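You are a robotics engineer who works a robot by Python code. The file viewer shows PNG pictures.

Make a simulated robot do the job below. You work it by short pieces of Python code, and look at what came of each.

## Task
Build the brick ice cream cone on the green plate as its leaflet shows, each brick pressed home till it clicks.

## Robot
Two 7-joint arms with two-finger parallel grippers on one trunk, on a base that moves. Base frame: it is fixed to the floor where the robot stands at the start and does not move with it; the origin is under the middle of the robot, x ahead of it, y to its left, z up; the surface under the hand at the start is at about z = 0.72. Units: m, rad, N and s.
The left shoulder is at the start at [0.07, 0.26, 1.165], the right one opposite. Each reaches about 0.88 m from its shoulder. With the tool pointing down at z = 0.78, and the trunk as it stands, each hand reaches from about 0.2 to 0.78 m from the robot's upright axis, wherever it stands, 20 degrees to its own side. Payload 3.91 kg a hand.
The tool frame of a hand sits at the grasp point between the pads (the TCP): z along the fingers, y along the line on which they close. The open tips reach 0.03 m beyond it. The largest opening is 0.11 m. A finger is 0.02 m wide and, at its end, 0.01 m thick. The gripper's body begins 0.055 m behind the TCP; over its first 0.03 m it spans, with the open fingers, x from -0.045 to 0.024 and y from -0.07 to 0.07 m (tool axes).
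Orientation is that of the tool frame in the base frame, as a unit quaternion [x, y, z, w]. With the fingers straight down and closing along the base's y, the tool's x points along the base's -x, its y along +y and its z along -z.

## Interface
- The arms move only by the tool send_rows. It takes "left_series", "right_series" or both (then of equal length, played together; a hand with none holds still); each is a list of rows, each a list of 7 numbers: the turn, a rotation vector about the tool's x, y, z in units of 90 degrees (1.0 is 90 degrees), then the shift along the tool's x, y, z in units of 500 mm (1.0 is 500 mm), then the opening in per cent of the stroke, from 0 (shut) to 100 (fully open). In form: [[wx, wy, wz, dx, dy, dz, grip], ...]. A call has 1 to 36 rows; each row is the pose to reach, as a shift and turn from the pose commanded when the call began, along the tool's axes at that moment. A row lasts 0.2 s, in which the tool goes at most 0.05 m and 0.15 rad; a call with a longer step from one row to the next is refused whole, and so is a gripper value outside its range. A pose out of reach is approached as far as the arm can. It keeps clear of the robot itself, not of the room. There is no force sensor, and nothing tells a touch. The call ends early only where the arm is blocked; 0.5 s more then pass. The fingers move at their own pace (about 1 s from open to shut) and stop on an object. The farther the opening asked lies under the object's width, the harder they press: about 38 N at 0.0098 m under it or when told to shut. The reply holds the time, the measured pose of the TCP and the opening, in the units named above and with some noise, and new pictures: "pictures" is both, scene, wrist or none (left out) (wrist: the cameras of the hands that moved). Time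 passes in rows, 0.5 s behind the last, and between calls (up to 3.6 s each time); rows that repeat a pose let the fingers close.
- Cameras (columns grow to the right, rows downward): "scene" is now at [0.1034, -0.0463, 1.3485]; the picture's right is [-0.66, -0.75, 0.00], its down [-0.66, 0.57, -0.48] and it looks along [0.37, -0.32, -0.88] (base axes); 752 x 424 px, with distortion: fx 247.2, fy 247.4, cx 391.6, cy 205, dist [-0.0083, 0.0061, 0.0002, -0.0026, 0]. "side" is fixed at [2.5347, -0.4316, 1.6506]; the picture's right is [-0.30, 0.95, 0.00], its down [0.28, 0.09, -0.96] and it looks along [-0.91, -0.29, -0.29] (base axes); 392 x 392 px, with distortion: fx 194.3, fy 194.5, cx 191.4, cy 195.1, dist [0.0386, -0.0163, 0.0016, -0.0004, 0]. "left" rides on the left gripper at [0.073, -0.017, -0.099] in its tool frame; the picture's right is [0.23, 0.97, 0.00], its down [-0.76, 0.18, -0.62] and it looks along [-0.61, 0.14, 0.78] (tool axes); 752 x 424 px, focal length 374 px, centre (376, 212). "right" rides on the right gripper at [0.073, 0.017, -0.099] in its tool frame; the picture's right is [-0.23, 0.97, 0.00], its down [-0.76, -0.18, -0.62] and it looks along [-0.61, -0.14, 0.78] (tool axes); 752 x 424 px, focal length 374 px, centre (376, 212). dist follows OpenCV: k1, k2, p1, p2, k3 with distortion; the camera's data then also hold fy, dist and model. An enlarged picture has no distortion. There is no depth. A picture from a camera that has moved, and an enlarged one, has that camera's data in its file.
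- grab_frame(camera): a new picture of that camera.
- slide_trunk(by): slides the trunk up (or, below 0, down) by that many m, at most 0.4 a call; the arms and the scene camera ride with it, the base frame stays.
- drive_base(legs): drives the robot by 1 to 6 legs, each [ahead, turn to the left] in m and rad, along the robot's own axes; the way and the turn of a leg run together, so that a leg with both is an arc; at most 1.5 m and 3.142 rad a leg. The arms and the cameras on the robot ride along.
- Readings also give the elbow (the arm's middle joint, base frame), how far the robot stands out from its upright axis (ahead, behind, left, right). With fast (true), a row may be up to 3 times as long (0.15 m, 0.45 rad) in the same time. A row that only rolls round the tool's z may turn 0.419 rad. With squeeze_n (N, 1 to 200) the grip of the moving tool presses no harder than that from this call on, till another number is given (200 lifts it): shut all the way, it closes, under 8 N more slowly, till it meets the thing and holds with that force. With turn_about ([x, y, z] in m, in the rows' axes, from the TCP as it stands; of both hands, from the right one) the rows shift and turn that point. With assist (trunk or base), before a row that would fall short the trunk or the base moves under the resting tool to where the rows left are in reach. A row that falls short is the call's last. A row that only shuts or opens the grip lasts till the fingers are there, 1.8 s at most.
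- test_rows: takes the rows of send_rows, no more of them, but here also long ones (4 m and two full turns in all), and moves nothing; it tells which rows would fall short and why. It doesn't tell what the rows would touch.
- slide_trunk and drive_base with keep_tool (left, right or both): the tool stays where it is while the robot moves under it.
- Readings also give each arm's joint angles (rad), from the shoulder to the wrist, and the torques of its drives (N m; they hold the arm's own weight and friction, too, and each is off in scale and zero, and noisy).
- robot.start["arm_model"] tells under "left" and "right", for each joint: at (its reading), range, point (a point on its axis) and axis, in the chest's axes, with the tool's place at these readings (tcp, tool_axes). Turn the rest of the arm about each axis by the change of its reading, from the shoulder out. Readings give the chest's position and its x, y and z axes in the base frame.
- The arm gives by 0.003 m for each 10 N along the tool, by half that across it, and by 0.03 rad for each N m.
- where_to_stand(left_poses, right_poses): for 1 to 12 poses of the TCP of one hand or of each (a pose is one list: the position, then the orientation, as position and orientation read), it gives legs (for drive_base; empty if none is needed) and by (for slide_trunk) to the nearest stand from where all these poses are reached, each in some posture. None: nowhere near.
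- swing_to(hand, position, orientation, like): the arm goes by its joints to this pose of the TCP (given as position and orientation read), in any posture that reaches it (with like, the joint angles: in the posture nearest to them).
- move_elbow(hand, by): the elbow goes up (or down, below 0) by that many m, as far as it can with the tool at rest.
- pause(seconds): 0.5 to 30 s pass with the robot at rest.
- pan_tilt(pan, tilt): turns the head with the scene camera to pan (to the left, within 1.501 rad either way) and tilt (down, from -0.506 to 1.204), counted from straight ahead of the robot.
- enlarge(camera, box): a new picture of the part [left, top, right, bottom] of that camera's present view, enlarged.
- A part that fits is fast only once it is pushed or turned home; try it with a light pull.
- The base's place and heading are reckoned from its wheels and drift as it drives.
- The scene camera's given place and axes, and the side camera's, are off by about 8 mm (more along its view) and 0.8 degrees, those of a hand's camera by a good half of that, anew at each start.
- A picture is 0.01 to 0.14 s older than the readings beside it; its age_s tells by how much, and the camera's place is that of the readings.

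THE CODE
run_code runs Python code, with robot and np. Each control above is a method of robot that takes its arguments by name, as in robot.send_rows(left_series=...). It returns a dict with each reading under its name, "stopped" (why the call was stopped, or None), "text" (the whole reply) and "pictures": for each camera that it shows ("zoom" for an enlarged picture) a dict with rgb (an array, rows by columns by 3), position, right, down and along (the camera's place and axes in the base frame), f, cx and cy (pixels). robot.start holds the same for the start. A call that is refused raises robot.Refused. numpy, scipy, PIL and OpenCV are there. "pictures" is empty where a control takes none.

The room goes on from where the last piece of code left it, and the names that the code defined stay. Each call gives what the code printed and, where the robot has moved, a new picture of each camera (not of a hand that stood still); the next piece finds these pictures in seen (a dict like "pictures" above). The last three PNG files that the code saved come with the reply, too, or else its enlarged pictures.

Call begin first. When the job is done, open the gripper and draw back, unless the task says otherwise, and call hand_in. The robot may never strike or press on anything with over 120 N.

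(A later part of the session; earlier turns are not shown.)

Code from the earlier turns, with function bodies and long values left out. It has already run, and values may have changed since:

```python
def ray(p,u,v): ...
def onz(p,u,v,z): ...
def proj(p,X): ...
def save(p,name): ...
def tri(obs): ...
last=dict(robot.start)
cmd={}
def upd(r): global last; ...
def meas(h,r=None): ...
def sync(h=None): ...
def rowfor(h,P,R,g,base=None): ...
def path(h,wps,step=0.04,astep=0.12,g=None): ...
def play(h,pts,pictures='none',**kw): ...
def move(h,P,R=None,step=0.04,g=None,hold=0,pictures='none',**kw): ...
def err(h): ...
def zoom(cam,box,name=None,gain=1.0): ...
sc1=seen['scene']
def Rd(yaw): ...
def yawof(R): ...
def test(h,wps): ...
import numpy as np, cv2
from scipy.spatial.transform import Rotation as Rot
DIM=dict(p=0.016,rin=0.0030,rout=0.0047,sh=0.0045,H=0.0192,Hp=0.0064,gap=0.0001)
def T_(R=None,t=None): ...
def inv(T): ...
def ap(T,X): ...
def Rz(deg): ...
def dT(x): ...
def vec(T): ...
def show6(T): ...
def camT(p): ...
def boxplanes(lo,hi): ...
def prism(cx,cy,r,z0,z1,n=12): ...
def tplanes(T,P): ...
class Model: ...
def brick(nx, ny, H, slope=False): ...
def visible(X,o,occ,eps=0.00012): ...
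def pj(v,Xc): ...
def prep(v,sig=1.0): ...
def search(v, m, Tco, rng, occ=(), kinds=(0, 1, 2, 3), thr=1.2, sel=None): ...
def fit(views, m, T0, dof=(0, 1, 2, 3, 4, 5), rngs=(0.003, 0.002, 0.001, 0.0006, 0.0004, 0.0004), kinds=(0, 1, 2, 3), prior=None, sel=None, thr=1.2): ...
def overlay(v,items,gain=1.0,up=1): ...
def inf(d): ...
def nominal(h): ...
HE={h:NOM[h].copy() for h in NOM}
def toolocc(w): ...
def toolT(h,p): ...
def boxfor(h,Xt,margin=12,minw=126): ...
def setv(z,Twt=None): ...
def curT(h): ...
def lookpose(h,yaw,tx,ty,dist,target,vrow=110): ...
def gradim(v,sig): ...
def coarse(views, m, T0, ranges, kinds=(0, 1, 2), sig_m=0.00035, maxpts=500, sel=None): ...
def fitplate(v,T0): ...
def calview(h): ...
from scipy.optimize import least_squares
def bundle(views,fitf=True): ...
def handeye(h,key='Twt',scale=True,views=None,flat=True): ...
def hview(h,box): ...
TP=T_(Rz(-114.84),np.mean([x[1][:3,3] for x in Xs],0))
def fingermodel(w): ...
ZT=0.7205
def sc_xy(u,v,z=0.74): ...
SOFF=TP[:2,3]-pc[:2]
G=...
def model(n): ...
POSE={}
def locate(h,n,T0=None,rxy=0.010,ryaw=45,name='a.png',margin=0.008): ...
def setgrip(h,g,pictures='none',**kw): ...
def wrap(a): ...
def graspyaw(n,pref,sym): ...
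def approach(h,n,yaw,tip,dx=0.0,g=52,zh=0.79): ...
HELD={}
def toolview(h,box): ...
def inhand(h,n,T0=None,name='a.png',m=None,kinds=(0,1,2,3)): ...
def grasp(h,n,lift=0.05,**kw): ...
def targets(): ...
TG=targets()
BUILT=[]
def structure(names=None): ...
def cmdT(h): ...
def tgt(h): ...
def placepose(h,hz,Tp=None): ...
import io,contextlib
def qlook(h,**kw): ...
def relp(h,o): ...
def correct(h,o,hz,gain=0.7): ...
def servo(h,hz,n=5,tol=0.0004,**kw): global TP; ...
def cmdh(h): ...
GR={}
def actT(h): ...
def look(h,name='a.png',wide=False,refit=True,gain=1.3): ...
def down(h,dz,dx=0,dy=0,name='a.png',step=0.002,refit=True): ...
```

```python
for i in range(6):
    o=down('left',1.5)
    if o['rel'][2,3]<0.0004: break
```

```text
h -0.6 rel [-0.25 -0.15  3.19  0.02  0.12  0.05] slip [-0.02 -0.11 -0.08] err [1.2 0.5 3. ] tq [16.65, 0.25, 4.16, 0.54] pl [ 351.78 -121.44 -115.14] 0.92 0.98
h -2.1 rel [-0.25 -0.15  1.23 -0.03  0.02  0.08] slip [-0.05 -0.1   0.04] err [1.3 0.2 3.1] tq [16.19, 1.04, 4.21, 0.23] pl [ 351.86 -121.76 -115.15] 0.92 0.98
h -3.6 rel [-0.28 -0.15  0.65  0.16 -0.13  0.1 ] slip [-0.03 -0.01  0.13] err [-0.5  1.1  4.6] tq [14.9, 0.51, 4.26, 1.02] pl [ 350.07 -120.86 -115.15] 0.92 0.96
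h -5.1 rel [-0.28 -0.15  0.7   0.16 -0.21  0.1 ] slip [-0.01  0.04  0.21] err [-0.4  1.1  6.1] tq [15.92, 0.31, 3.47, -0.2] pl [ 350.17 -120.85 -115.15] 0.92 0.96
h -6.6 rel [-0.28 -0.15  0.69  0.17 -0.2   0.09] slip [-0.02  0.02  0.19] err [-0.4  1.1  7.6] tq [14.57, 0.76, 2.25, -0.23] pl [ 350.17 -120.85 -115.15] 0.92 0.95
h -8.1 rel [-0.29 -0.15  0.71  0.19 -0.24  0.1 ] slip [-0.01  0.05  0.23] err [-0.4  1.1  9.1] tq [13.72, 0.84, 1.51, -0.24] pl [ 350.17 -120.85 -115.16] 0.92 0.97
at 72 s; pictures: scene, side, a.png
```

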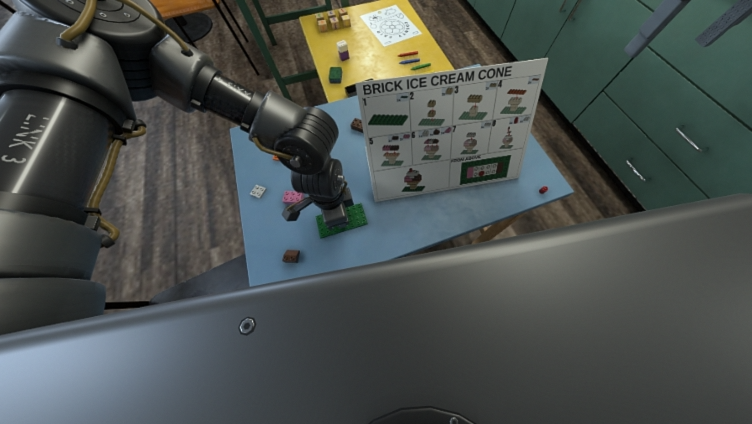

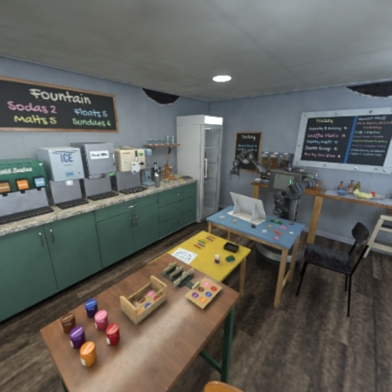

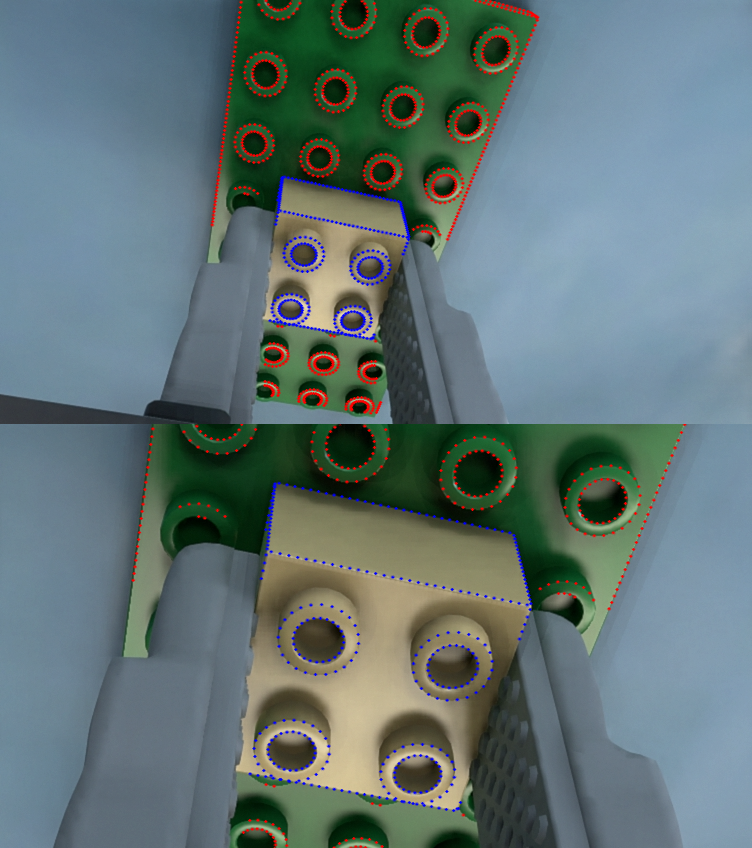

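```python
def release(h,g=45,up=0.03):
    n=HELD[h][0]
    d=meas(h)[0][2]-cmd[h][0][2]
    if d>0.0015: move(h,cmd[h][0]+[0,0,d-0.001],step=0.003,hold=1)
    setgrip(h,g); HELD.pop(h); BUILT.append(n)
    move(h,cmd[h][0]+[0,0,up],step=0.01,hold=2)
def check(h,n,name='a.png',kinds=(0,1,2,3),dof=(0,1,2,3,4,5)):
    with contextlib.redirect_stdout(io.StringIO()): o=look(h,name=None)
    rest=structure([b for b in BUILT if b!=n]); mb=model(n); Tb=o['Ttp']@TG[n]
    vz=toolview(h,boxfor(h,ap(Tb,mb.X),margin=20))
    ocb=[tplanes(inv(HE[h])@Tb,P) for P in mb.occ]; ocr=[tplanes(inv(HE[h])@o['Ttp'],P) for P in rest.occ]
    Vs=[dict(v,occ=v['occ']+ocb) for v in o['V']+[vz]]
    Tp,I=fit(Vs,rest,o['Ttp'],rngs=(0.0006,0.0004,0.0004),kinds=(0,1,2),prior=[.01,.01,.01,.005,.005,.05])
    T,Ib=fit([dict(vz,occ=vz['occ']+ocr)],mb,Tp@TG[n],rngs=(0.001,0.0006,0.0004,0.0004),kinds=kinds,dof=dof)
    T1,I1=fit([dict(vz,occ=vz['occ']+ocr)],mb,Tp@TG[n],rngs=(0.001,0.0006,0.0004,0.0004),kinds=kinds,dof=(2,))
    e=T_(TG[n][:3,:3])
    print(n,'free fit',show6(e@inv(Tp@TG[n])@T@inv(e)),Ib['frac'],'| z only',show6(inv(Tp@TG[n])@T1)[2],I1['frac'],'| plate',show6(actT(h)@Tp),I['frac'])
    if name: save(np.vstack([overlay(v,[(structure(),Tp,(255,0,0))],gain=1.3) for v in(o['V'][0],vz)]),name)
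    return o,vz,Tp
release('left',g=60,up=0.012)
o,vz,Tp=check('left','tanA')
g0=DIM['gap']
for g in(0.0001,0.0002,0.0003,0.00037):
    DIM['gap']=g; mb=model('tanA')
    for kinds in[(0,1,2,3),(1,2)]:
        T,Ib=fit([vz],mb,Tp@TG['tanA'],rngs=(0.001,0.0006,0.0004,0.0004),kinds=kinds); print(g,kinds,show6(inv(Tp@TG['tanA'])@T),Ib['frac'],Ib['rms'])
DIM['gap']=g0
```

```text
tanA free fit [-0.21  0.23  0.61  1.12 -0.09  0.42] 0.95 | z only 0.19 0.84 | plate [ 349.78 -122.16  719.83   -0.12   -0.37 -115.18] 0.91
0.0001 (0, 1, 2, 3) [ 0.77  0.52 -1.21  1.18  0.12  0.54] 0.9 0.061
0.0001 (1, 2) [-0.28 -0.14  0.57  0.17  0.26  0.  ] 0.97 0.053
0.0002 (0, 1, 2, 3) [ 0.4   0.41 -0.51  1.14  0.04  0.5 ] 0.93 0.057
0.0002 (1, 2) [-0.28 -0.14  0.57  0.17  0.26  0.  ] 0.97 0.053
0.0003 (0, 1, 2, 3) [ 0.04  0.29  0.15  1.1  -0.03  0.45] 0.95 0.055
0.0003 (1, 2) [-0.28 -0.14  0.57  0.17  0.26  0.  ] 0.97 0.053
0.00037 (0, 1, 2, 3) [-0.22  0.22  0.63  1.12 -0.09  0.42] 0.95 0.055
0.00037 (1, 2) [-0.28 -0.14  0.57  0.17  0.26  0.  ] 0.97 0.053
at 74 s; pictures: scene, left, side, a.png
```

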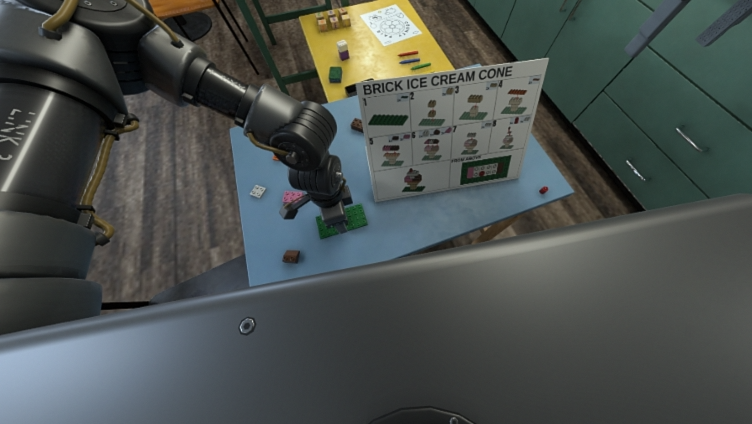

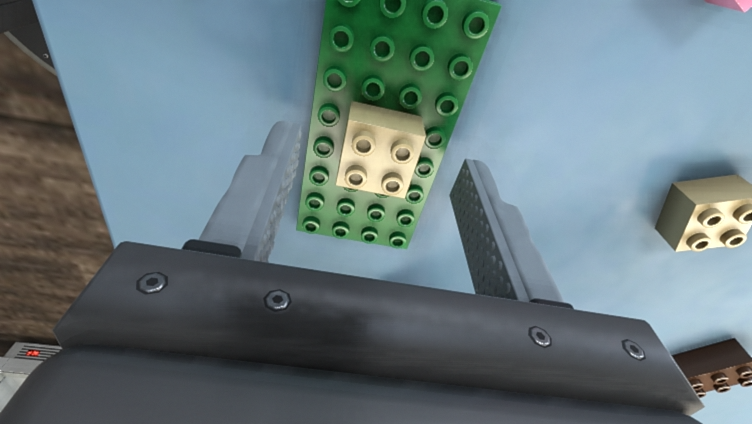

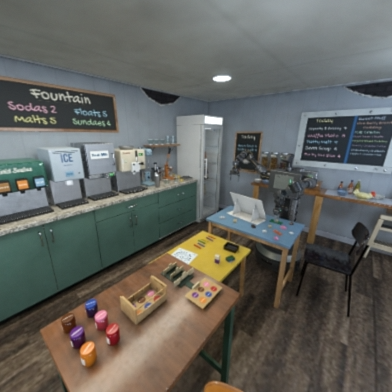

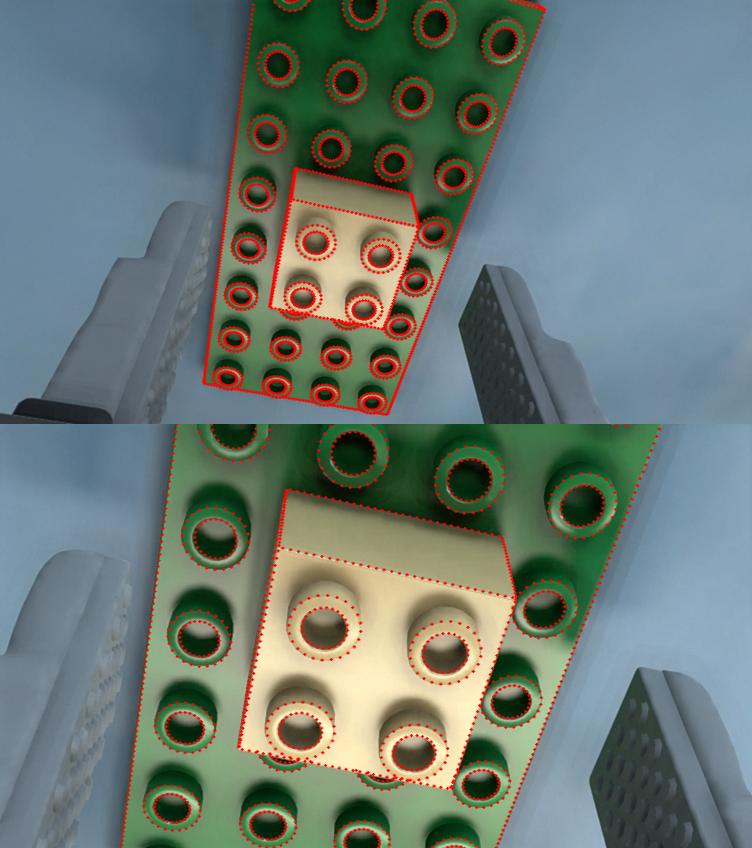

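```python
o_=np.r_[SOFF,0]
LF=np.array([onz(sc1,376,203,0.722),onz(sc1,517,180,0.722),onz(sc1,547,62,0.987),onz(sc1,357,84,0.987)])+o_
print('leaflet',LF,'\nin plate frame',ap(inv(TP),LF))
uu,vv=np.meshgrid(np.linspace(0,1,45),np.linspace(0,1,32));uu=uu.ravel()[:,None];vv=vv.ravel()[:,None]
LFP=(LF[0]*(1-uu)+LF[1]*uu)*(1-vv)+(LF[3]*(1-uu)+LF[2]*uu)*vv
nb=np.cross(LF[1]-LF[0],[0,0,-1]);nb/=np.linalg.norm(nb)
LFP=np.vstack([LFP,(LF[0]*(1-uu)+LF[1]*uu)+nb*vv*0.19])
def clear(h,P,R,w=None):
    w=last[h+'_width'] if w is None else w; s=-1 if h=='left' else 1
    sp=[([0,sy*(w/2+0.008),z],0.016) for sy in(-1,1) for z in(0.02,0,-0.02,-0.04)]+[([-0.01,y,z],0.04) for y in(-0.045,0,0.045) for z in(-0.075,-0.1)]+[([0,0,z],0.05) for z in(-0.13,-0.16,-0.19)]+[([0.08,s*0.018,-0.115],0.04)]
    return min(np.linalg.norm(LFP-(P+R@np.array(c)),axis=1).min()-r for c,r in sp)
move('left',cmd['left'][0]+[0,0,0.08]); r=move('left',[0.52,0.12,0.93],Rd(90))
tg=TP[:3,3]+[0,0,0.008]
RC=[(245,0,0,0.22),(215,0,0,0.22),(185,0,0,0.23),(185,0,-20,0.23),(245,-15,0,0.225),(245,12,0,0.225),(225,0,-20,0.225),(245,0,12,0.225),(270,0,0,0.22),(215,0,0,0.29),(245,0,0,0.29)]
for yaw,tx,ty,dist in RC:
    P,R=lookpose('right',yaw,tx,ty,dist,tg)
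    low=min((P+R@np.array([0,s*0.06,0.03]))[2] for s in(-1,1))
    print(yaw,tx,ty,P,'low',round(low,3),'clear',round(clear('right',P,R),3), test('right',[(np.array([0.28,-0.25,1.08]),Rd(200)),(P,R)])[:150])
```

```text
leaflet [[ 0.3289 -0.2219  0.722 ]
 [ 0.0995 -0.5658  0.722 ]
 [ 0.2193 -0.6409  0.987 ]
 [ 0.4506 -0.3021  0.987 ]] 
in plate frame [[ 0.0995  0.0227  0.002 ]
 [ 0.5082 -0.0397  0.002 ]
 [ 0.5256  0.1005  0.267 ]
 [ 0.1208  0.167   0.267 ]]
245 0 0 [ 0.3429 -0.1316  0.831 ] low 0.801 clear 0.079 right hand would fall short: row 1, 2 (row 1: joint 2, 5 at its end (1 is at the shoulder); short by 0.138 m and 0.297 rad; another posture of the arm
215 0 0 [ 0.3392 -0.1266  0.831 ] low 0.801 clear 0.053 right hand would fall short: row 1, 2 (row 1: joint 2, 5 at its end (1 is at the shoulder); short by 0.138 m and 0.297 rad; another posture of the arm
185 0 0 [ 0.3345 -0.1198  0.8402] low 0.81 clear 0.054 right hand would fall short: row 1, 2 (row 1: joint 2, 5 at its end (1 is at the shoulder); short by 0.138 m and 0.297 rad; another posture of the arm
185 0 -20 [ 0.2972 -0.1231  0.8281] low 0.8 clear 0.061 right hand would fall short: row 1, 2 (row 1: joint 2, 5 at its end (1 is at the shoulder); short by 0.138 m and 0.297 rad; another posture of the arm
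245 -15 0 [ 0.367  -0.145   0.8328] low 0.788 clear 0.058 right hand would fall short: row 1, 2 (row 1: joint 2, 5 at its end (1 is at the shoulder); short by 0.138 m and 0.297 rad; another posture of the arm
245 12 0 [ 0.3215 -0.1237  0.8326] low 0.791 clear 0.083 right hand would fall short: row 1, 2 (row 1: joint 2, 5 at its end (1 is at the shoulder); short by 0.138 m and 0.297 rad; another posture of the arm
225 0 -20 [ 0.313  -0.1549  0.8245] low 0.796 clear 0.034 right hand would fall short: row 1, 2 (row 1: joint 2, 5 at its end (1 is at the shoulder); short by 0.138 m and 0.297 rad; another posture of the arm
245 0 12 [ 0.3513 -0.1126  0.8361] low 0.807 clear 0.096 right hand would fall short: row 1, 2 (row 1: joint 2, 5 at its end (1 is at the shoulder); short by 0.138 m and 0.297 rad; the last pose is in reach 
270 0 0 [ 0.3476 -0.1338  0.831 ] low 0.801 clear 0.072 right hand would fall short: row 1, 2 (row 1: joint 2, 5 at its end (1 is at the shoulder); short by 0.138 m and 0.297 rad; another posture of the arm
215 0 0 [ 0.3135 -0.1369  0.8953] low 0.865 clear 0.069 right hand would fall short: row 1, 2 (row 1: joint 2, 5 at its end (1 is at the shoulder); short by 0.138 m and 0.297 rad; another posture of the arm
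245 0 0 [ 0.3258 -0.1534  0.8953] low 0.865 clear 0.069 right hand would fall short: row 1, 2 (row 1: joint 2, 5 at its end (1 is at the shoulder); short by 0.138 m and 0.297 rad; another posture of the arm
at 77 s; pictures: scene, left, side
```

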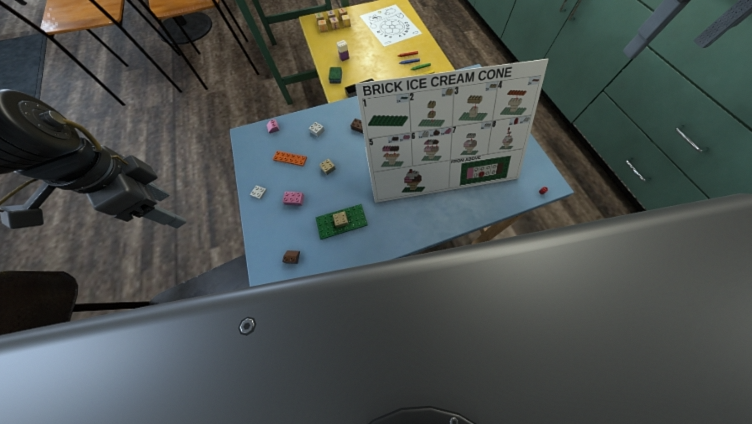

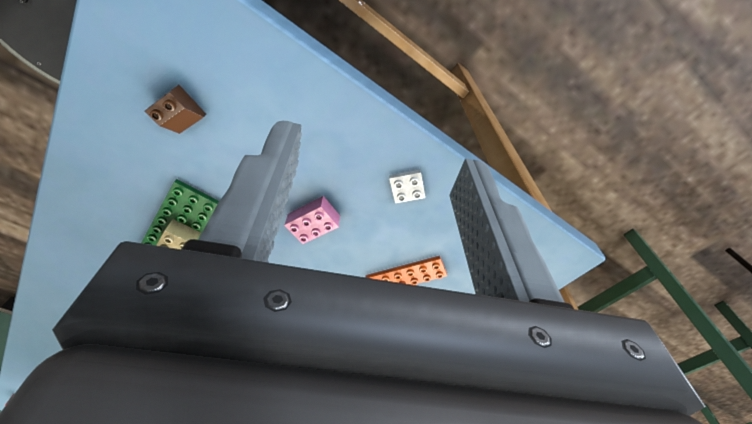

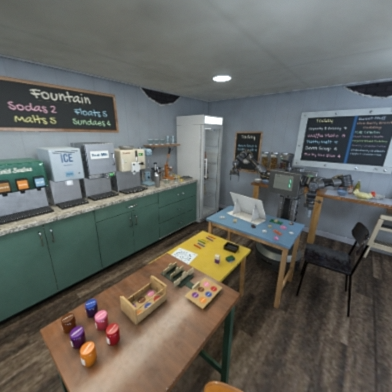

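```python
AM=robot.start['arm_model']
def chestT(r=None):
    r=r or last; u,s,vt=np.linalg.svd(np.array(r['chest axes'])); R=u@vt
    if abs(yawof(R)-np.degrees(r['robot x, y, heading'][2]))>3: R=R.T
    return T_(R,r['chest position'])
def fk(h,q,C=None):
    a=AM[h];T=np.eye(4) if C is None else C.copy();pts=[]
    for i in range(7):
        p=np.array(a['point'][i]);ax=np.array(a['axis'][i]);ax=ax/np.linalg.norm(ax);pts.append(ap(T,p))
        R=Rot.from_rotvec(ax*(q[i]-a['at'][i])).as_matrix();T=T@T_(R,p-R@p)
    u,s,vt=np.linalg.svd(np.array(a['tool_axes']).T)
    return T@T_(u@vt,a['tcp']),np.array(pts)
def ik(h,P,R,q0,C=None,wq=0.003):
    C=chestT() if C is None else C; rg=np.array(AM[h]['range'])
    def res(q):
        T,_=fk(h,q,C);return np.r_[(T[:3,3]-P)*3,Rot.from_matrix(R.T@T[:3,:3]).as_rotvec(),wq*(q-q0)]
    s=least_squares(res,np.clip(q0,rg[:,0]+.02,rg[:,1]-.02),bounds=(rg[:,0]+.01,rg[:,1]-.01));return s.x,np.linalg.norm(s.fun[:6])
for h in('left','right'):
    T,pts=fk(h,last[h+'_joint angles'],chestT());print(show6(inv(curT(h))@T),pts[3],last[h+'_elbow'])
print(test('right',[(np.array([0.28,-0.25,1.08]),Rd(200))]))
rs=np.random.RandomState(1);rg=np.array(AM['right']['range'])
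for P,yaw in[(np.array([0.35,-0.122,0.80]),245),(np.array([0.25,-0.5,1.08]),160)]:
  print(P,yaw)
  for k in range(14):
    q,e=ik('right',P,Rd(yaw),rs.uniform(rg[:,0],rg[:,1]))
    if e<0.002: print(q.round(2),fk('right',q,chestT())[1][3])
print(last['chest position'],last['right_joint angles'],last['left_joint angles'])
```

```text
[ 0.72 -0.28 -0.33 -0.04 -0.04 -0.  ] [0.5244 0.3455 1.2636] [0.5252, 0.3474, 1.2663]
[ 1.33 -0.14  0.8   0.05  0.08  0.11] [-0.1526 -0.528   1.4184] [-0.1515, -0.5252, 1.4192]
right hand would fall short: row 1 (row 1: joint 2, 5 at its end (1 is at the shoulder); short by 0.138 m and 0.297 rad; another posture of the arm reaches the last pose; with assist the robot looks for a place from which the rows are in reach)
[ 0.35  -0.122  0.8  ] 245
[ 1.41 -0.25 -1.74  1.65 -1.46 -0.17  1.77] [ 0.2831 -0.3431  1.0978]
[ 1.78 -0.39 -2.17  1.74 -0.87  0.09  1.97] [ 0.2924 -0.2973  1.2136]
[ 0.25 -0.5   1.08] 160
[-0.71  2.56  0.87  1.97 -1.16  0.57  2.6 ] [ 0.01   -0.5415  1.3964]
[ 2.24  0.67 -1.94  1.94 -1.46  0.5   2.55] [ 0.0184 -0.574   1.3464]
[-0.71  2.56  0.87  1.97 -1.16  0.57  2.6 ] [ 0.01   -0.5415  1.3964]
[-0.71  2.56  0.87  1.97 -1.16  0.57  2.6 ] [ 0.01   -0.5415  1.3964]
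[ 2.24  0.67 -1.94  1.94 -1.46  0.5   2.55] [ 0.0184 -0.574   1.3464]
[ 2.57  0.46 -2.56  1.99 -0.86  0.63  2.66] [ 0.0125 -0.5014  1.4369]
[-0.0007, -0.0013, 1.1611] [-0.206, 2.346, 0.225, 1.939, -1.196, 0.674, 2.246] [2.161, 1.042, -2.238, 2.356, -1.271, 0.106, 1.799]
at 77 s; pictures: scene, side
```

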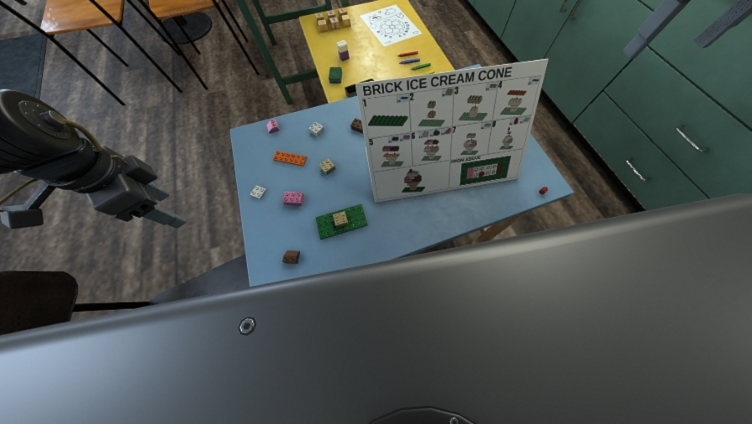

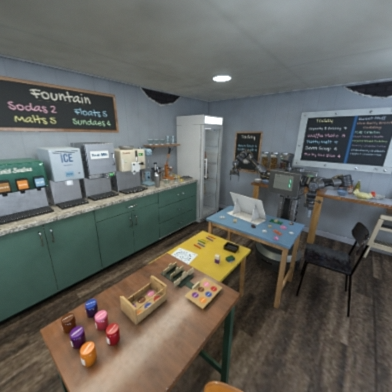

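```python
def hover(h,n,yaw,dist=0.2,zc=0.90,ryaw=45,rxy=0.010):
    c=POSE[n][:3,3]+[0,0,0.014]
    P,R=lookpose(h,yaw,0,0,dist,c); print('clear',round(clear(h,P,R),3))
    zc=max(zc,P[2])
    pts=path(h,[([cmd[h][0][0],cmd[h][0][1],max(zc,cmd[h][0][2])],None),([P[0],P[1],zc],R),(P,R)]); pts+=[pts[-1]]*2
    mc=min(clear(h,p,r) for p,r,g in pts); assert mc>0.015,mc
    r=play(h,pts)
    return locate(h,n,ryaw=ryaw,rxy=rxy)
POSE['tanB']=T_(Rz(65),np.r_[G['tanB'],ZT])
v,T=hover('left','tanB',70,zc=0.88)
print(last['left_joint angles'])
```

```text
clear 0.06
tanB [ 506.86 -196.96  721.41    0.      0.     87.36] -> [ 506.81 -197.36  720.5 ] {'n': 298, 'rms': 0.05, 'frac': 0.93, 'sd': array([0.12, 0.03, 0.26, 0.  , 0.  , 0.13])} score 0.88
[1.712, 0.154, -2.152, 1.566, -1.014, 0.141, 1.63]
at 81 s; pictures: scene, left, side, a.png
```

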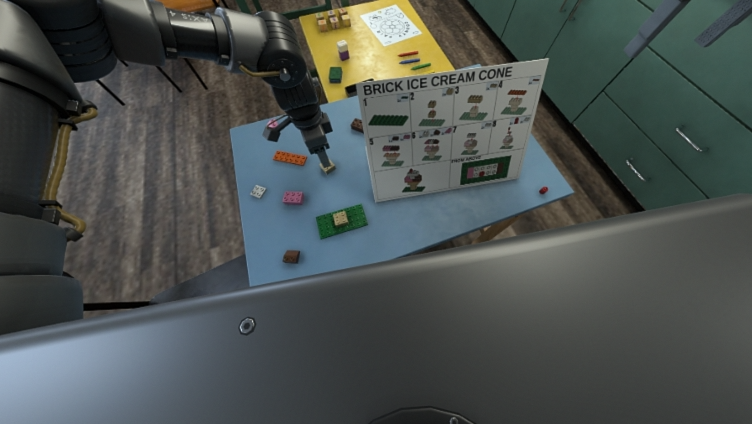

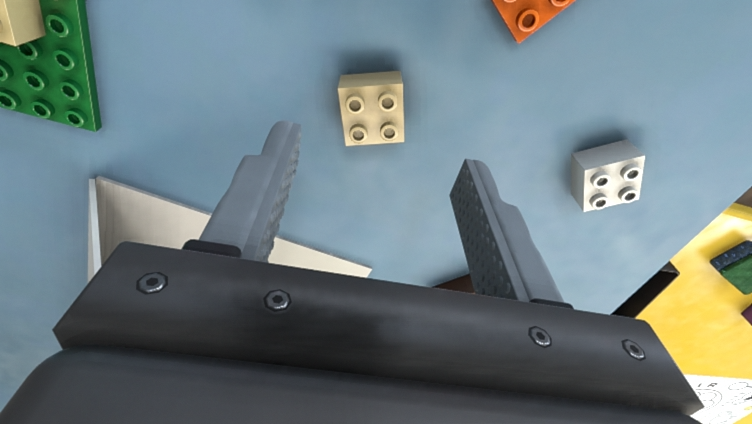

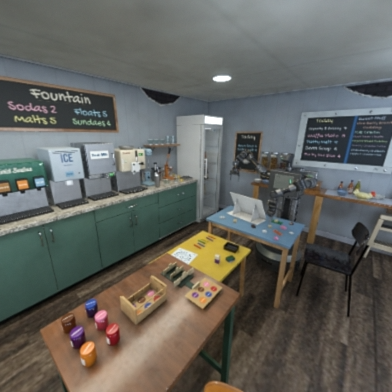

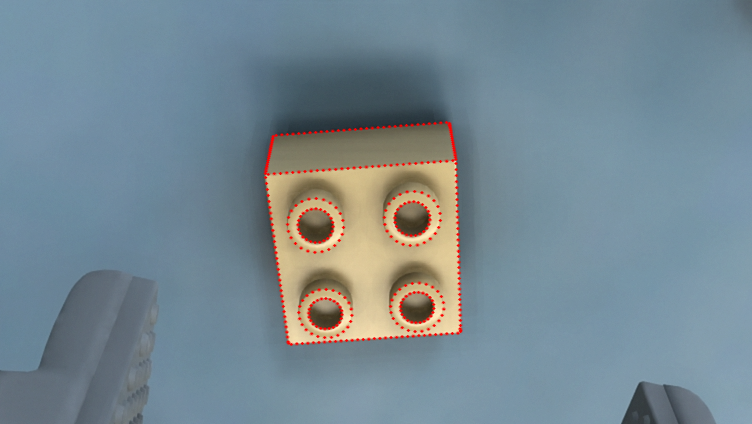

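```python
BIAS={'left':np.array([-0.28,-0.15,0.68])*1e-3,'right':np.zeros(3)}
def relv(h,o):
    Rt=tgt(h)[:3,:3]; return Rt@o['rel'][:3,3]-BIAS[h], yawof(o['rel'][:3,:3])
def correct(h,o,hz,gain=0.7):
    e,ey=relv(h,o); e=e-[0,0,hz]; e[:2]*=np.where(np.abs(e[:2])>0.0012,1,gain)
    d=-TP[:3,:3]@e; Rc=Rz(-ey*(abs(ey)>0.2)); pb=ap(cmdT(h),HELD[h][1][:3,3])
    move(h,pb+d+Rc@(cmd[h][0]-pb),Rc@cmd[h][1],step=0.005,hold=2)
def servo(h,hz,n=6,tol=0.00035,**kw):
    global TP
    for i in range(n+1):
        with contextlib.redirect_stdout(io.StringIO()): o=look(h,**kw)
        kw['wide']=False
        e,ey=relv(h,o); print('servo',(e*1000).round(2),relp(h,o)[3:],'pl',show6(o['Twp']),o['frac'],o['bfrac'])
        if o['frac']<0.55: print('POOR FIT'); break
        Tw=o['Twp']; TP=T_(Rz(yawof(Tw[:3,:3])),Tw[:3,3])
        if (np.abs(e[:2]).max()<tol and abs(e[2]-hz)<0.001 and abs(ey)<0.4) or i==n: break
        correct(h,o,hz)
    GR[h]=HELD[h][1].copy()
    return o
def down(h,dz,dx=0,dy=0,name='a.png',step=0.002,refit=True):
    r=move(h,cmd[h][0]+TP[:3,:3]@np.array([dx,dy,-dz])/1000,step=step,hold=2)
    with contextlib.redirect_stdout(io.StringIO()): o=look(h,name=name,refit=refit)
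    e,ey=relv(h,o); o['e']=e*1000; o['load']=(err(h)[0][2])/0.3; o['stop']=r['stopped']
    print('h %.1f'%cmdh(h),'rel',(e*1000).round(2),relp(h,o)[3:],'slip',show6(inv(GR[h])@HELD[h][1])[[0,2,4]],'err',err(h)[0].round(1),'pl',show6(o['Twp'])[[0,1,3,4,5]],o['frac'],o['bfrac'])
    return o
def carry(h,via=(),zc=None,hz=0.02):
    P,R=placepose(h,hz); zc=max(zc or 0,P[2]+0.025)
    wps=[([cmd[h][0][0],cmd[h][0][1],max(zc,cmd[h][0][2])],None)]+list(via)+[([P[0],P[1],zc],R)]
    pts=path(h,wps,step=0.03); mc=min(clear(h,p,r) for p,r,g in pts+[(P,R,0)]); print('clear',round(mc,3)); assert mc>0.015
    r=play(h,pts)
    if not r['stopped']: r=move(h,P,R,step=0.01,hold=2)
    return r
yaw=graspyaw('tanB',70,90)
r=approach('left','tanB',yaw,0.005)
v=grasp('left','tanB')
r=carry('left')
o=servo('left',0.0055,wide=True)
```

```text
tanB [ 506.85 -196.68  720.34    0.      0.     87.47] -> [ 506.83 -196.6   720.5 ] {'n': 315, 'rms': 0.044, 'frac': 0.91, 'sd': array([0.11, 0.04, 0.22, 0.  , 0.  , 0.13])} score 0.87
tanB [ 507.55 -196.39  720.65    0.      0.     87.59] -> [ 507.57 -196.48  720.5 ] {'n': 318, 'rms': 0.05, 'frac': 0.94, 'sd': array([0.13, 0.05, 0.19, 0.  , 0.  , 0.14])} score 0.83
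brick in tool [ 0.24  0.71 34.85  0.    0.   -0.  ] err (array([ 0.9728,  1.8986, -0.9   ]), array([ 0.2412, -0.0864, -0.0654]))
width 0.0306
in hand [ 0.11  0.06 35.04 -0.27 -0.15 -0.16] {'n': 286, 'rms': 0.053, 'frac': 0.98, 'sd': array([0.13, 0.11, 0.2 , 0.29, 0.2 , 0.21])} w 0.0306
clear 0.047
servo [ 0.71  1.12 18.89] [ 0.17 -0.08 -0.14] pl [ 349.69 -121.13  720.73   -0.06   -0.1  -114.83] 0.84 0.98
servo [ 0.7  -1.23  6.32] [ 0.14 -0.23 -0.13] pl [ 349.99 -119.87  721.      0.01    0.06 -114.86] 0.91 0.95
servo [0.06 0.72 5.27] [ 0.14 -0.19 -0.15] pl [ 350.56 -121.08  720.12    0.02    0.05 -114.83] 0.9 0.99
servo [-0.03 -0.23  5.12] [ 0.16 -0.22 -0.1 ] pl [ 350.91 -121.31  720.46    0.      0.1  -114.87] 0.91 0.96
at 92 s; pictures: scene, left, side, b.png, a.png
```

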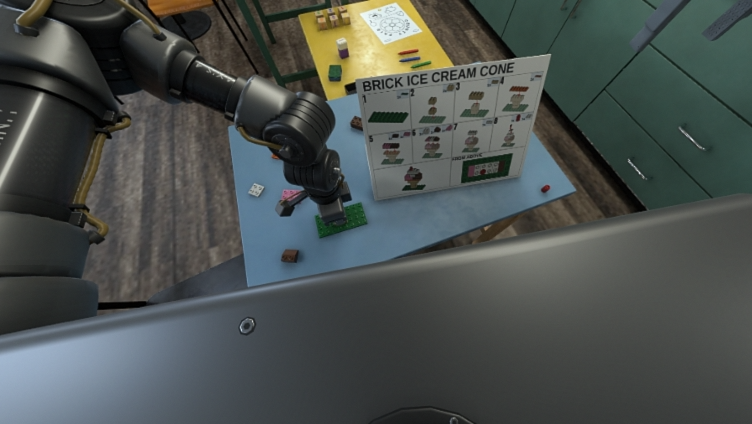

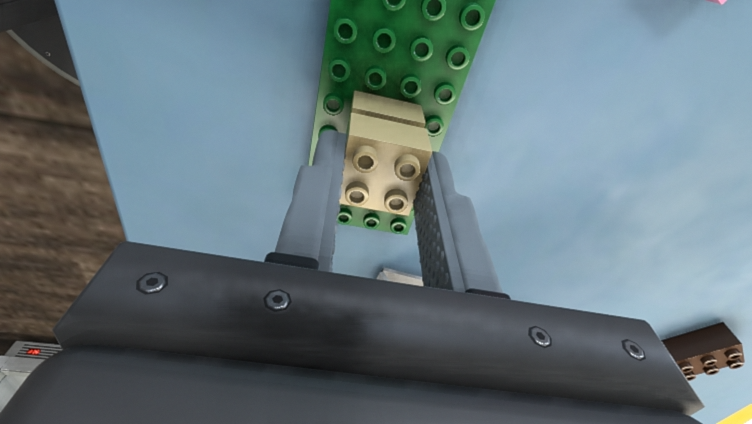

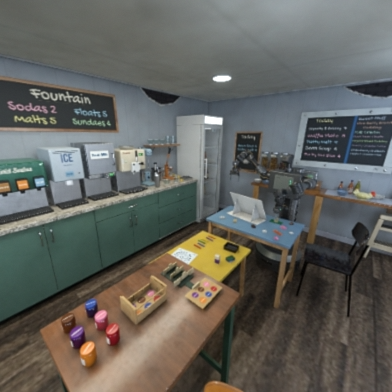

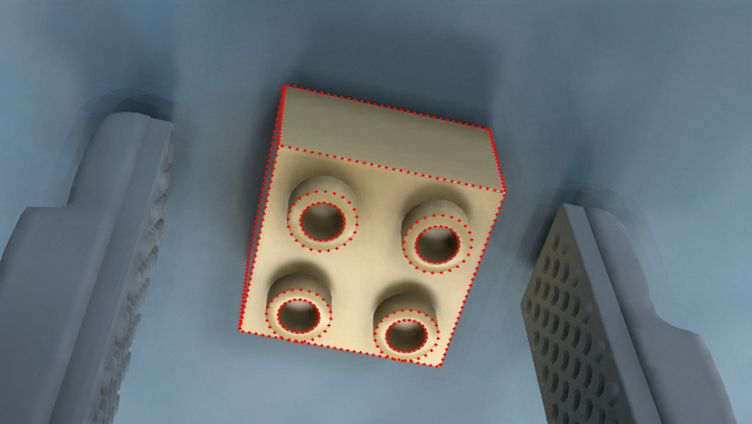

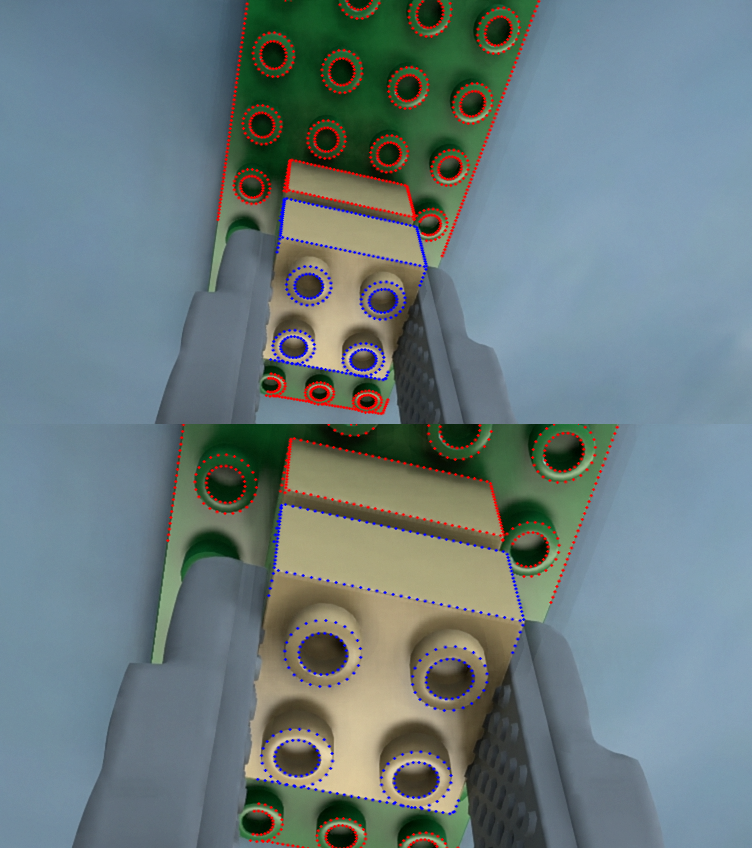

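```python
def press(h,maxload=32,entry=12,step=1.5,first=2.0,name='a.png'):
    zs=[]
    o=down(h,first,name=name)
    for i in range(30):
        zs.append(o['e'][2]); load=(o['e'][2]-cmdh(h))/0.3
        if o['stop'] or o['frac']<0.5: print('halt'); break
        if zs[-1]>3.6 and load>entry: print('not entering, load',round(load)); break
        if load>maxload-step/0.3/2: print('load',round(load),'z',round(zs[-1],2)); break
        o=down(h,step,name=name)
    return o
o=press('left',maxload=28)
```

```text
h 3.8 rel [0.26 0.05 3.65] [ 0.09 -0.18 -0.11] slip [-0.01 -0.02 -0.02] err [ 0.6 -0.2  0.5] pl [ 350.79 -120.97    0.01    0.04 -114.86] 0.91 0.97
h 2.3 rel [0.3  0.03 2.63] [ 0.15 -0.18  0.05] slip [-0.02 -0.06 -0.04] err [-0.4  0.6  0.4] pl [ 350.84 -120.94    0.01    0.08 -115.  ] 0.91 0.97
h 0.8 rel [0.33 0.05 2.37] [ 0.13 -0.14  0.04] slip [-0.02 -0.05 -0.04] err [-0.4  0.6  1.7] pl [ 350.48 -120.35    0.      0.02 -115.  ] 0.91 0.96
h -0.7 rel [0.32 0.08 1.85] [ 0.14 -0.27  0.04] slip [-0.02 -0.03 -0.  ] err [0.4 0.2 2.6] pl [ 351.28 -120.72    0.1     0.07 -114.98] 0.91 0.97
h -2.2 rel [0.11 0.01 0.16] [0.12 0.   0.11] slip [ 0.16  0.19 -0.13] err [ 0.  -0.   2.2] pl [ 350.9  -121.03   -0.02   -0.07 -115.01] 0.89 0.97
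h -3.7 rel [ 0.16  0.03 -0.18] [0.22 0.12 0.12] slip [ 0.12  0.16 -0.08] err [-0.1 -0.1  3.4] pl [ 350.74 -121.18   -0.23   -0.12 -115.02] 0.89 0.91
h -5.2 rel [ 0.22  0.05 -0.24] [0.25 0.04 0.15] slip [ 0.06  0.1  -0.02] err [-0.1 -0.   4.9] pl [ 350.75 -121.08   -0.21   -0.1  -115.01] 0.89 0.91
h -6.7 rel [ 0.21  0.05 -0.24] [0.27 0.04 0.16] slip [ 0.06  0.1  -0.03] err [-0.1 -0.   6.4] pl [ 350.75 -121.08   -0.21   -0.1  -115.01] 0.89 0.91
h -8.2 rel [ 0.26  0.07 -0.3 ] [0.3  0.01 0.19] slip [0.01 0.05 0.02] err [-0.1 -0.1  7.9] pl [ 350.74 -121.18   -0.22   -0.09 -115.01] 0.89 0.93
load 26 z -0.3
at 99 s; pictures: scene, left, side, a.png
```

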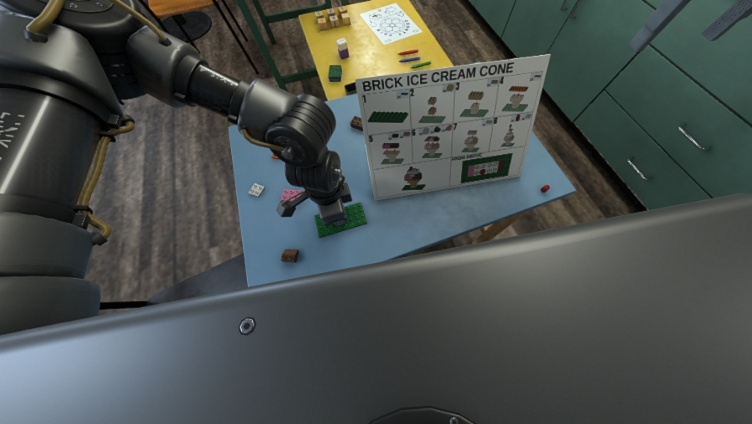

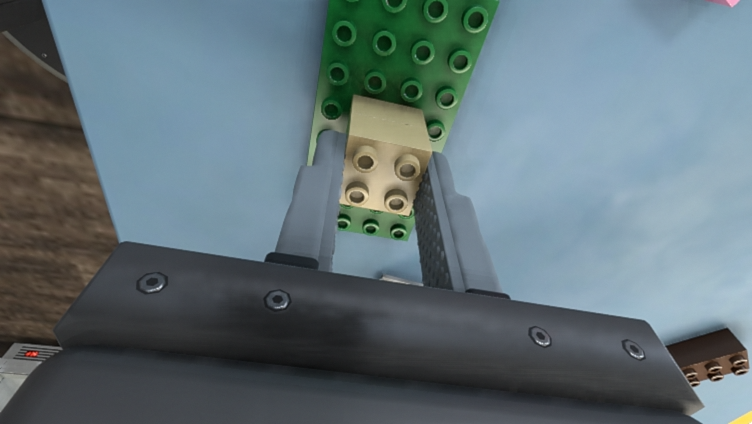

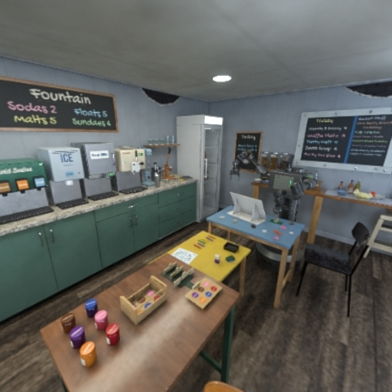

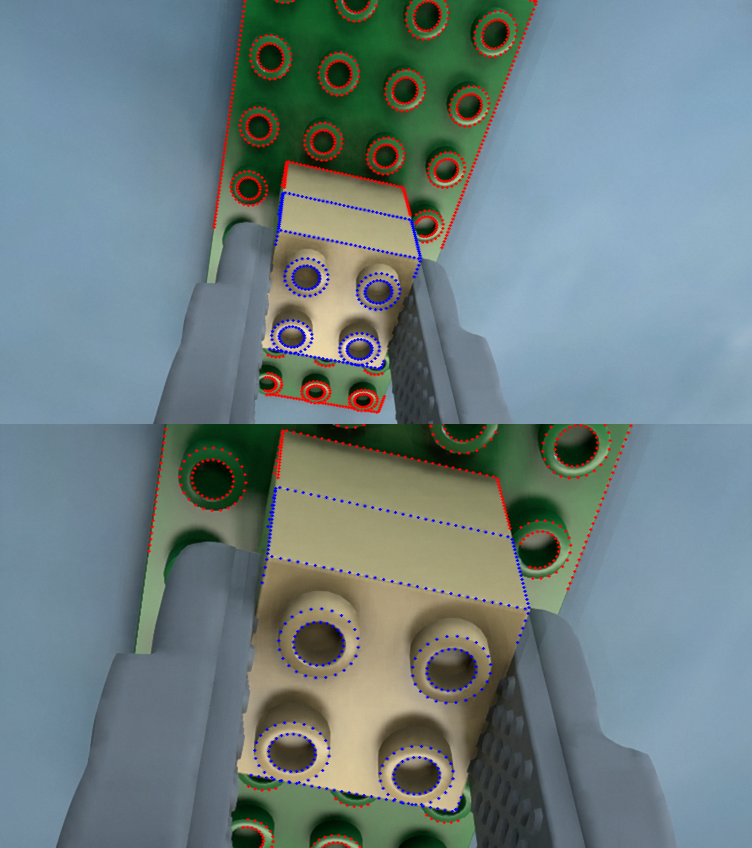

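```python
release('left',g=60,up=0.012)
o,vz,Tp=check('left','tanB')
move('left',cmd['left'][0]+[0,0,0.08]); r=move('left',[0.52,0.12,1.0],Rd(100))
q0=np.array(last['right_joint angles'])
for P,yaw in[(np.array([0.12,-0.60,1.12]),170),(np.array([0.2,-0.5,1.12]),170)]:
    q1,e=ik('right',P,Rd(yaw),np.array([2.4,0.7,-2.2,1.94,-1.2,0.6,2.5]));print(q1,e)
    for t in np.linspace(0,1,7):
        T,pts=fk('right',q0+(q1-q0)*t,chestT());print(T[:3,3].round(2),T[:3,2].round(2),pts[3].round(2),pts[4].round(2))
```

```text
tanB free fit [-0.15 -0.24  0.76  0.01 -0.01  0.07] 0.83 | z only 0.44 0.64 | plate [ 350.76 -122.13  720.27   -0.33   -0.12 -115.07] 0.84
[ 2.7237  0.877  -2.4731  1.924  -1.4561  0.6292  1.9414] 1.4134705729945085e-05
[ 0.08 -0.63  1.12] [-0.  0. -1.] [-0.15 -0.52  1.41] [ 0.07 -0.58  1.37]
[-0.02 -0.65  1.09] [ 0.22  0.11 -0.97] [-0.28 -0.52  1.34] [-0.07 -0.63  1.34]
[-0.03 -0.63  1.02] [ 0.4   0.29 -0.87] [-0.32 -0.54  1.23] [-0.12 -0.66  1.25]
[ 0.05 -0.59  0.97] [ 0.42  0.48 -0.77] [-0.27 -0.58  1.16] [-0.06 -0.67  1.19]
[ 0.12 -0.56  0.98] [ 0.28  0.53 -0.8 ] [-0.19 -0.62  1.17] [ 0.04 -0.65  1.21]
[ 0.15 -0.56  1.03] [ 0.12  0.35 -0.93] [-0.13 -0.62  1.26] [ 0.11 -0.61  1.28]
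[ 0.12 -0.6   1.12] [ 0. -0. -1.] [-0.12 -0.56  1.38] [ 0.11 -0.56  1.37]
[ 2.5622  0.6963 -2.2046  2.0458 -1.3164  0.6689  2.3737] 3.159276038189017e-06
[ 0.08 -0.63  1.12] [-0.  0. -1.] [-0.15 -0.52  1.41] [ 0.07 -0.58  1.37]
[-0.01 -0.64  1.08] [ 0.25  0.14 -0.96] [-0.27 -0.53  1.33] [-0.06 -0.63  1.33]
[ 0.01 -0.61  1.02] [ 0.44  0.34 -0.83] [-0.3  -0.56  1.22] [-0.09 -0.66  1.25]
[ 0.1  -0.56  0.99] [ 0.44  0.54 -0.72] [-0.25 -0.6   1.15] [-0.02 -0.66  1.2 ]
[ 0.17 -0.5   1.01] [ 0.28  0.6  -0.75] [-0.14 -0.63  1.17] [ 0.08 -0.62  1.22]
[ 0.21 -0.48  1.05] [ 0.1   0.41 -0.91] [-0.06 -0.62  1.27] [ 0.16 -0.54  1.29]
[ 0.2  -0.5   1.12] [ 0. -0. -1.] [-0.05 -0.54  1.4 ] [ 0.17 -0.46  1.37]
at 105 s; pictures: scene, left, side, a.png
```

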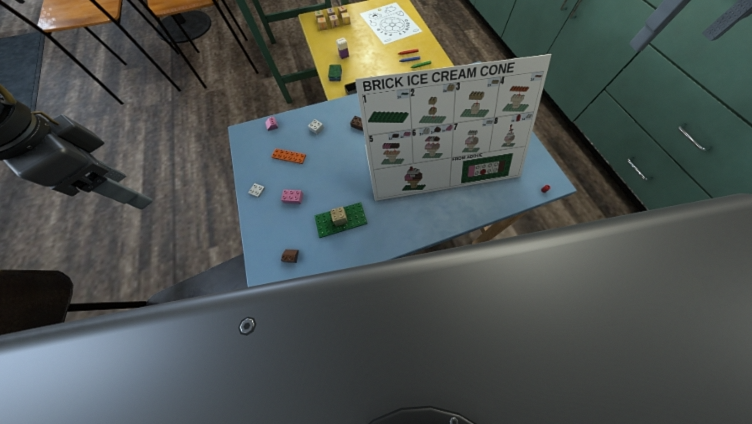

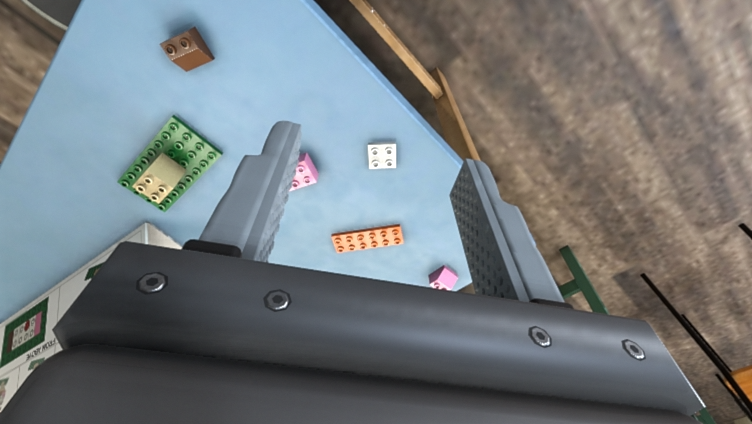

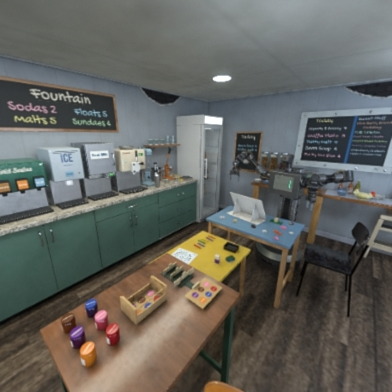

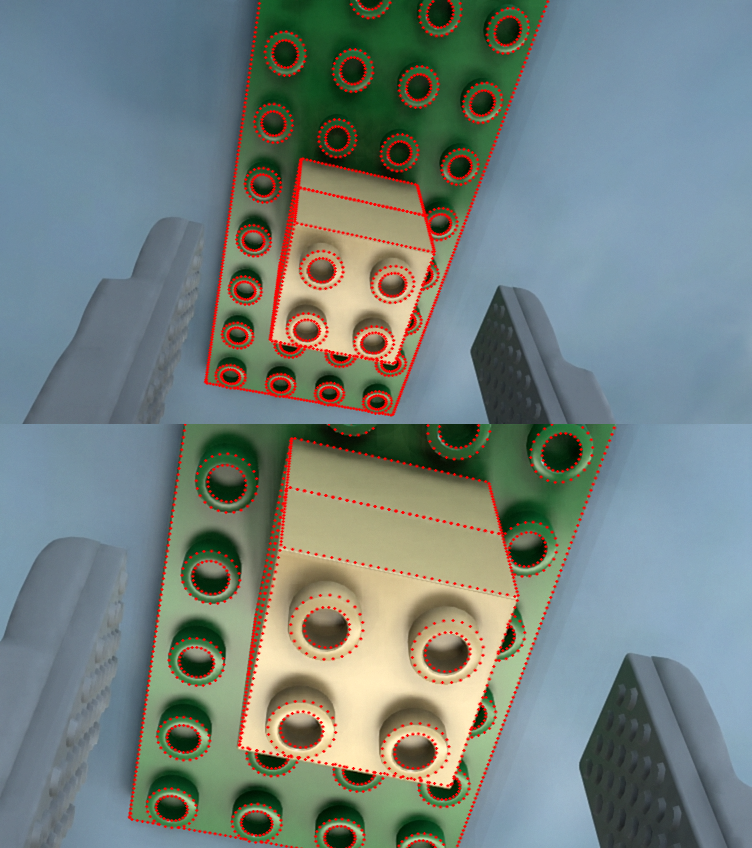

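```python
z=zoom('side',[215,130,345,260],'a.png')
r=upd(robot.pan_tilt(pan=-1.5,tilt=0.5)); save(r['pictures']['scene'],'b.png'); scR=r['pictures']['scene']
r=upd(robot.pan_tilt(pan=-0.3,tilt=1.15))
zs_=z
```

```text
at 108 s; pictures: scene, side, a.png, b.png
```

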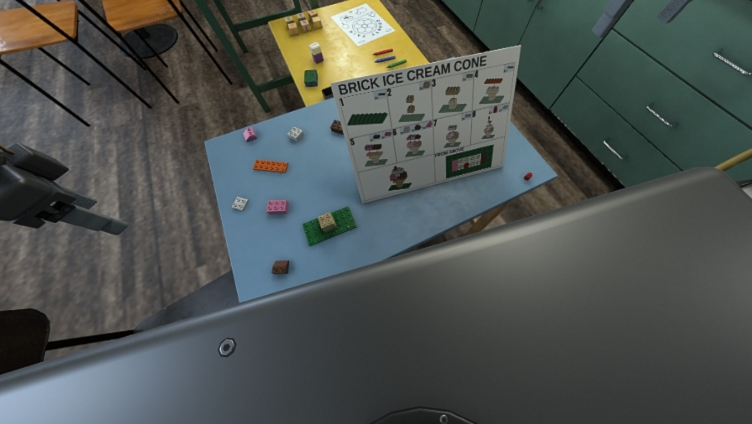

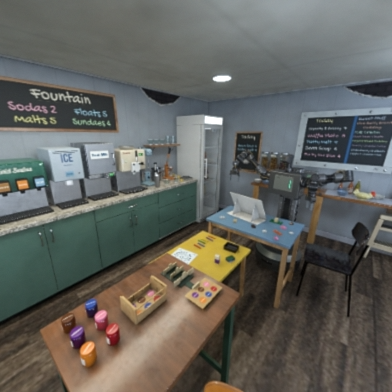

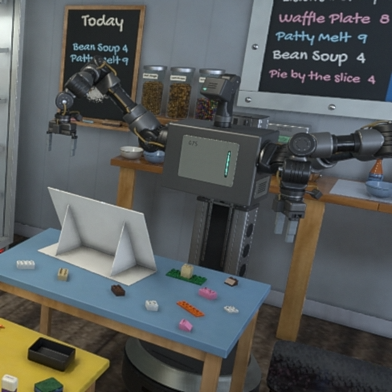

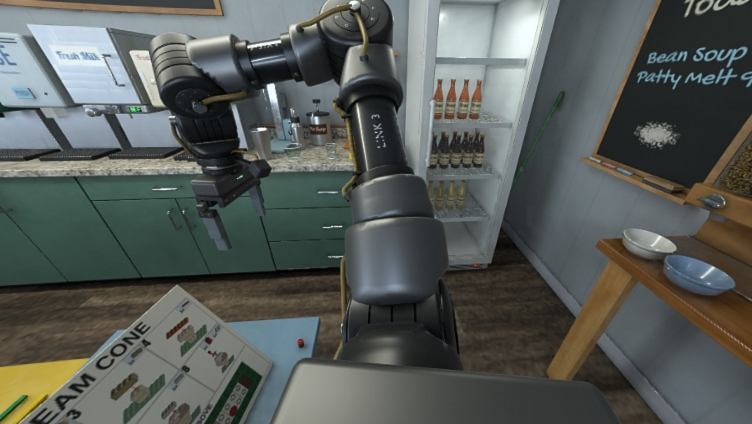

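```python
print(tri([(scR,597,240),(zs_,111,159)]))
print(tri([(scR,585,158),(zs_,60,118)]))
print(onz(zs_,290,345,0), onz(scR,750,350,0.9))
print(tri([(scR,301,343),(sc1,543,190)]))
```

```text
(array([-1.0836, -0.4281,  0.8153]), [np.float64(0.014870140209251866), np.float64(0.014870140209251946)])
(array([-1.6574, -0.8033,  0.9519]), [np.float64(0.012091315835312798), np.float64(0.012091315835313058)])
[-0.6273  0.5428  0.    ] [-0.7671 -0.0384  0.9   ]
(array([ 0.0195, -0.6167,  0.7065]), [np.float64(0.004021076749111167), np.float64(0.004021076749111239)])
at 108 s; pictures: none, as the robot has not moved
```

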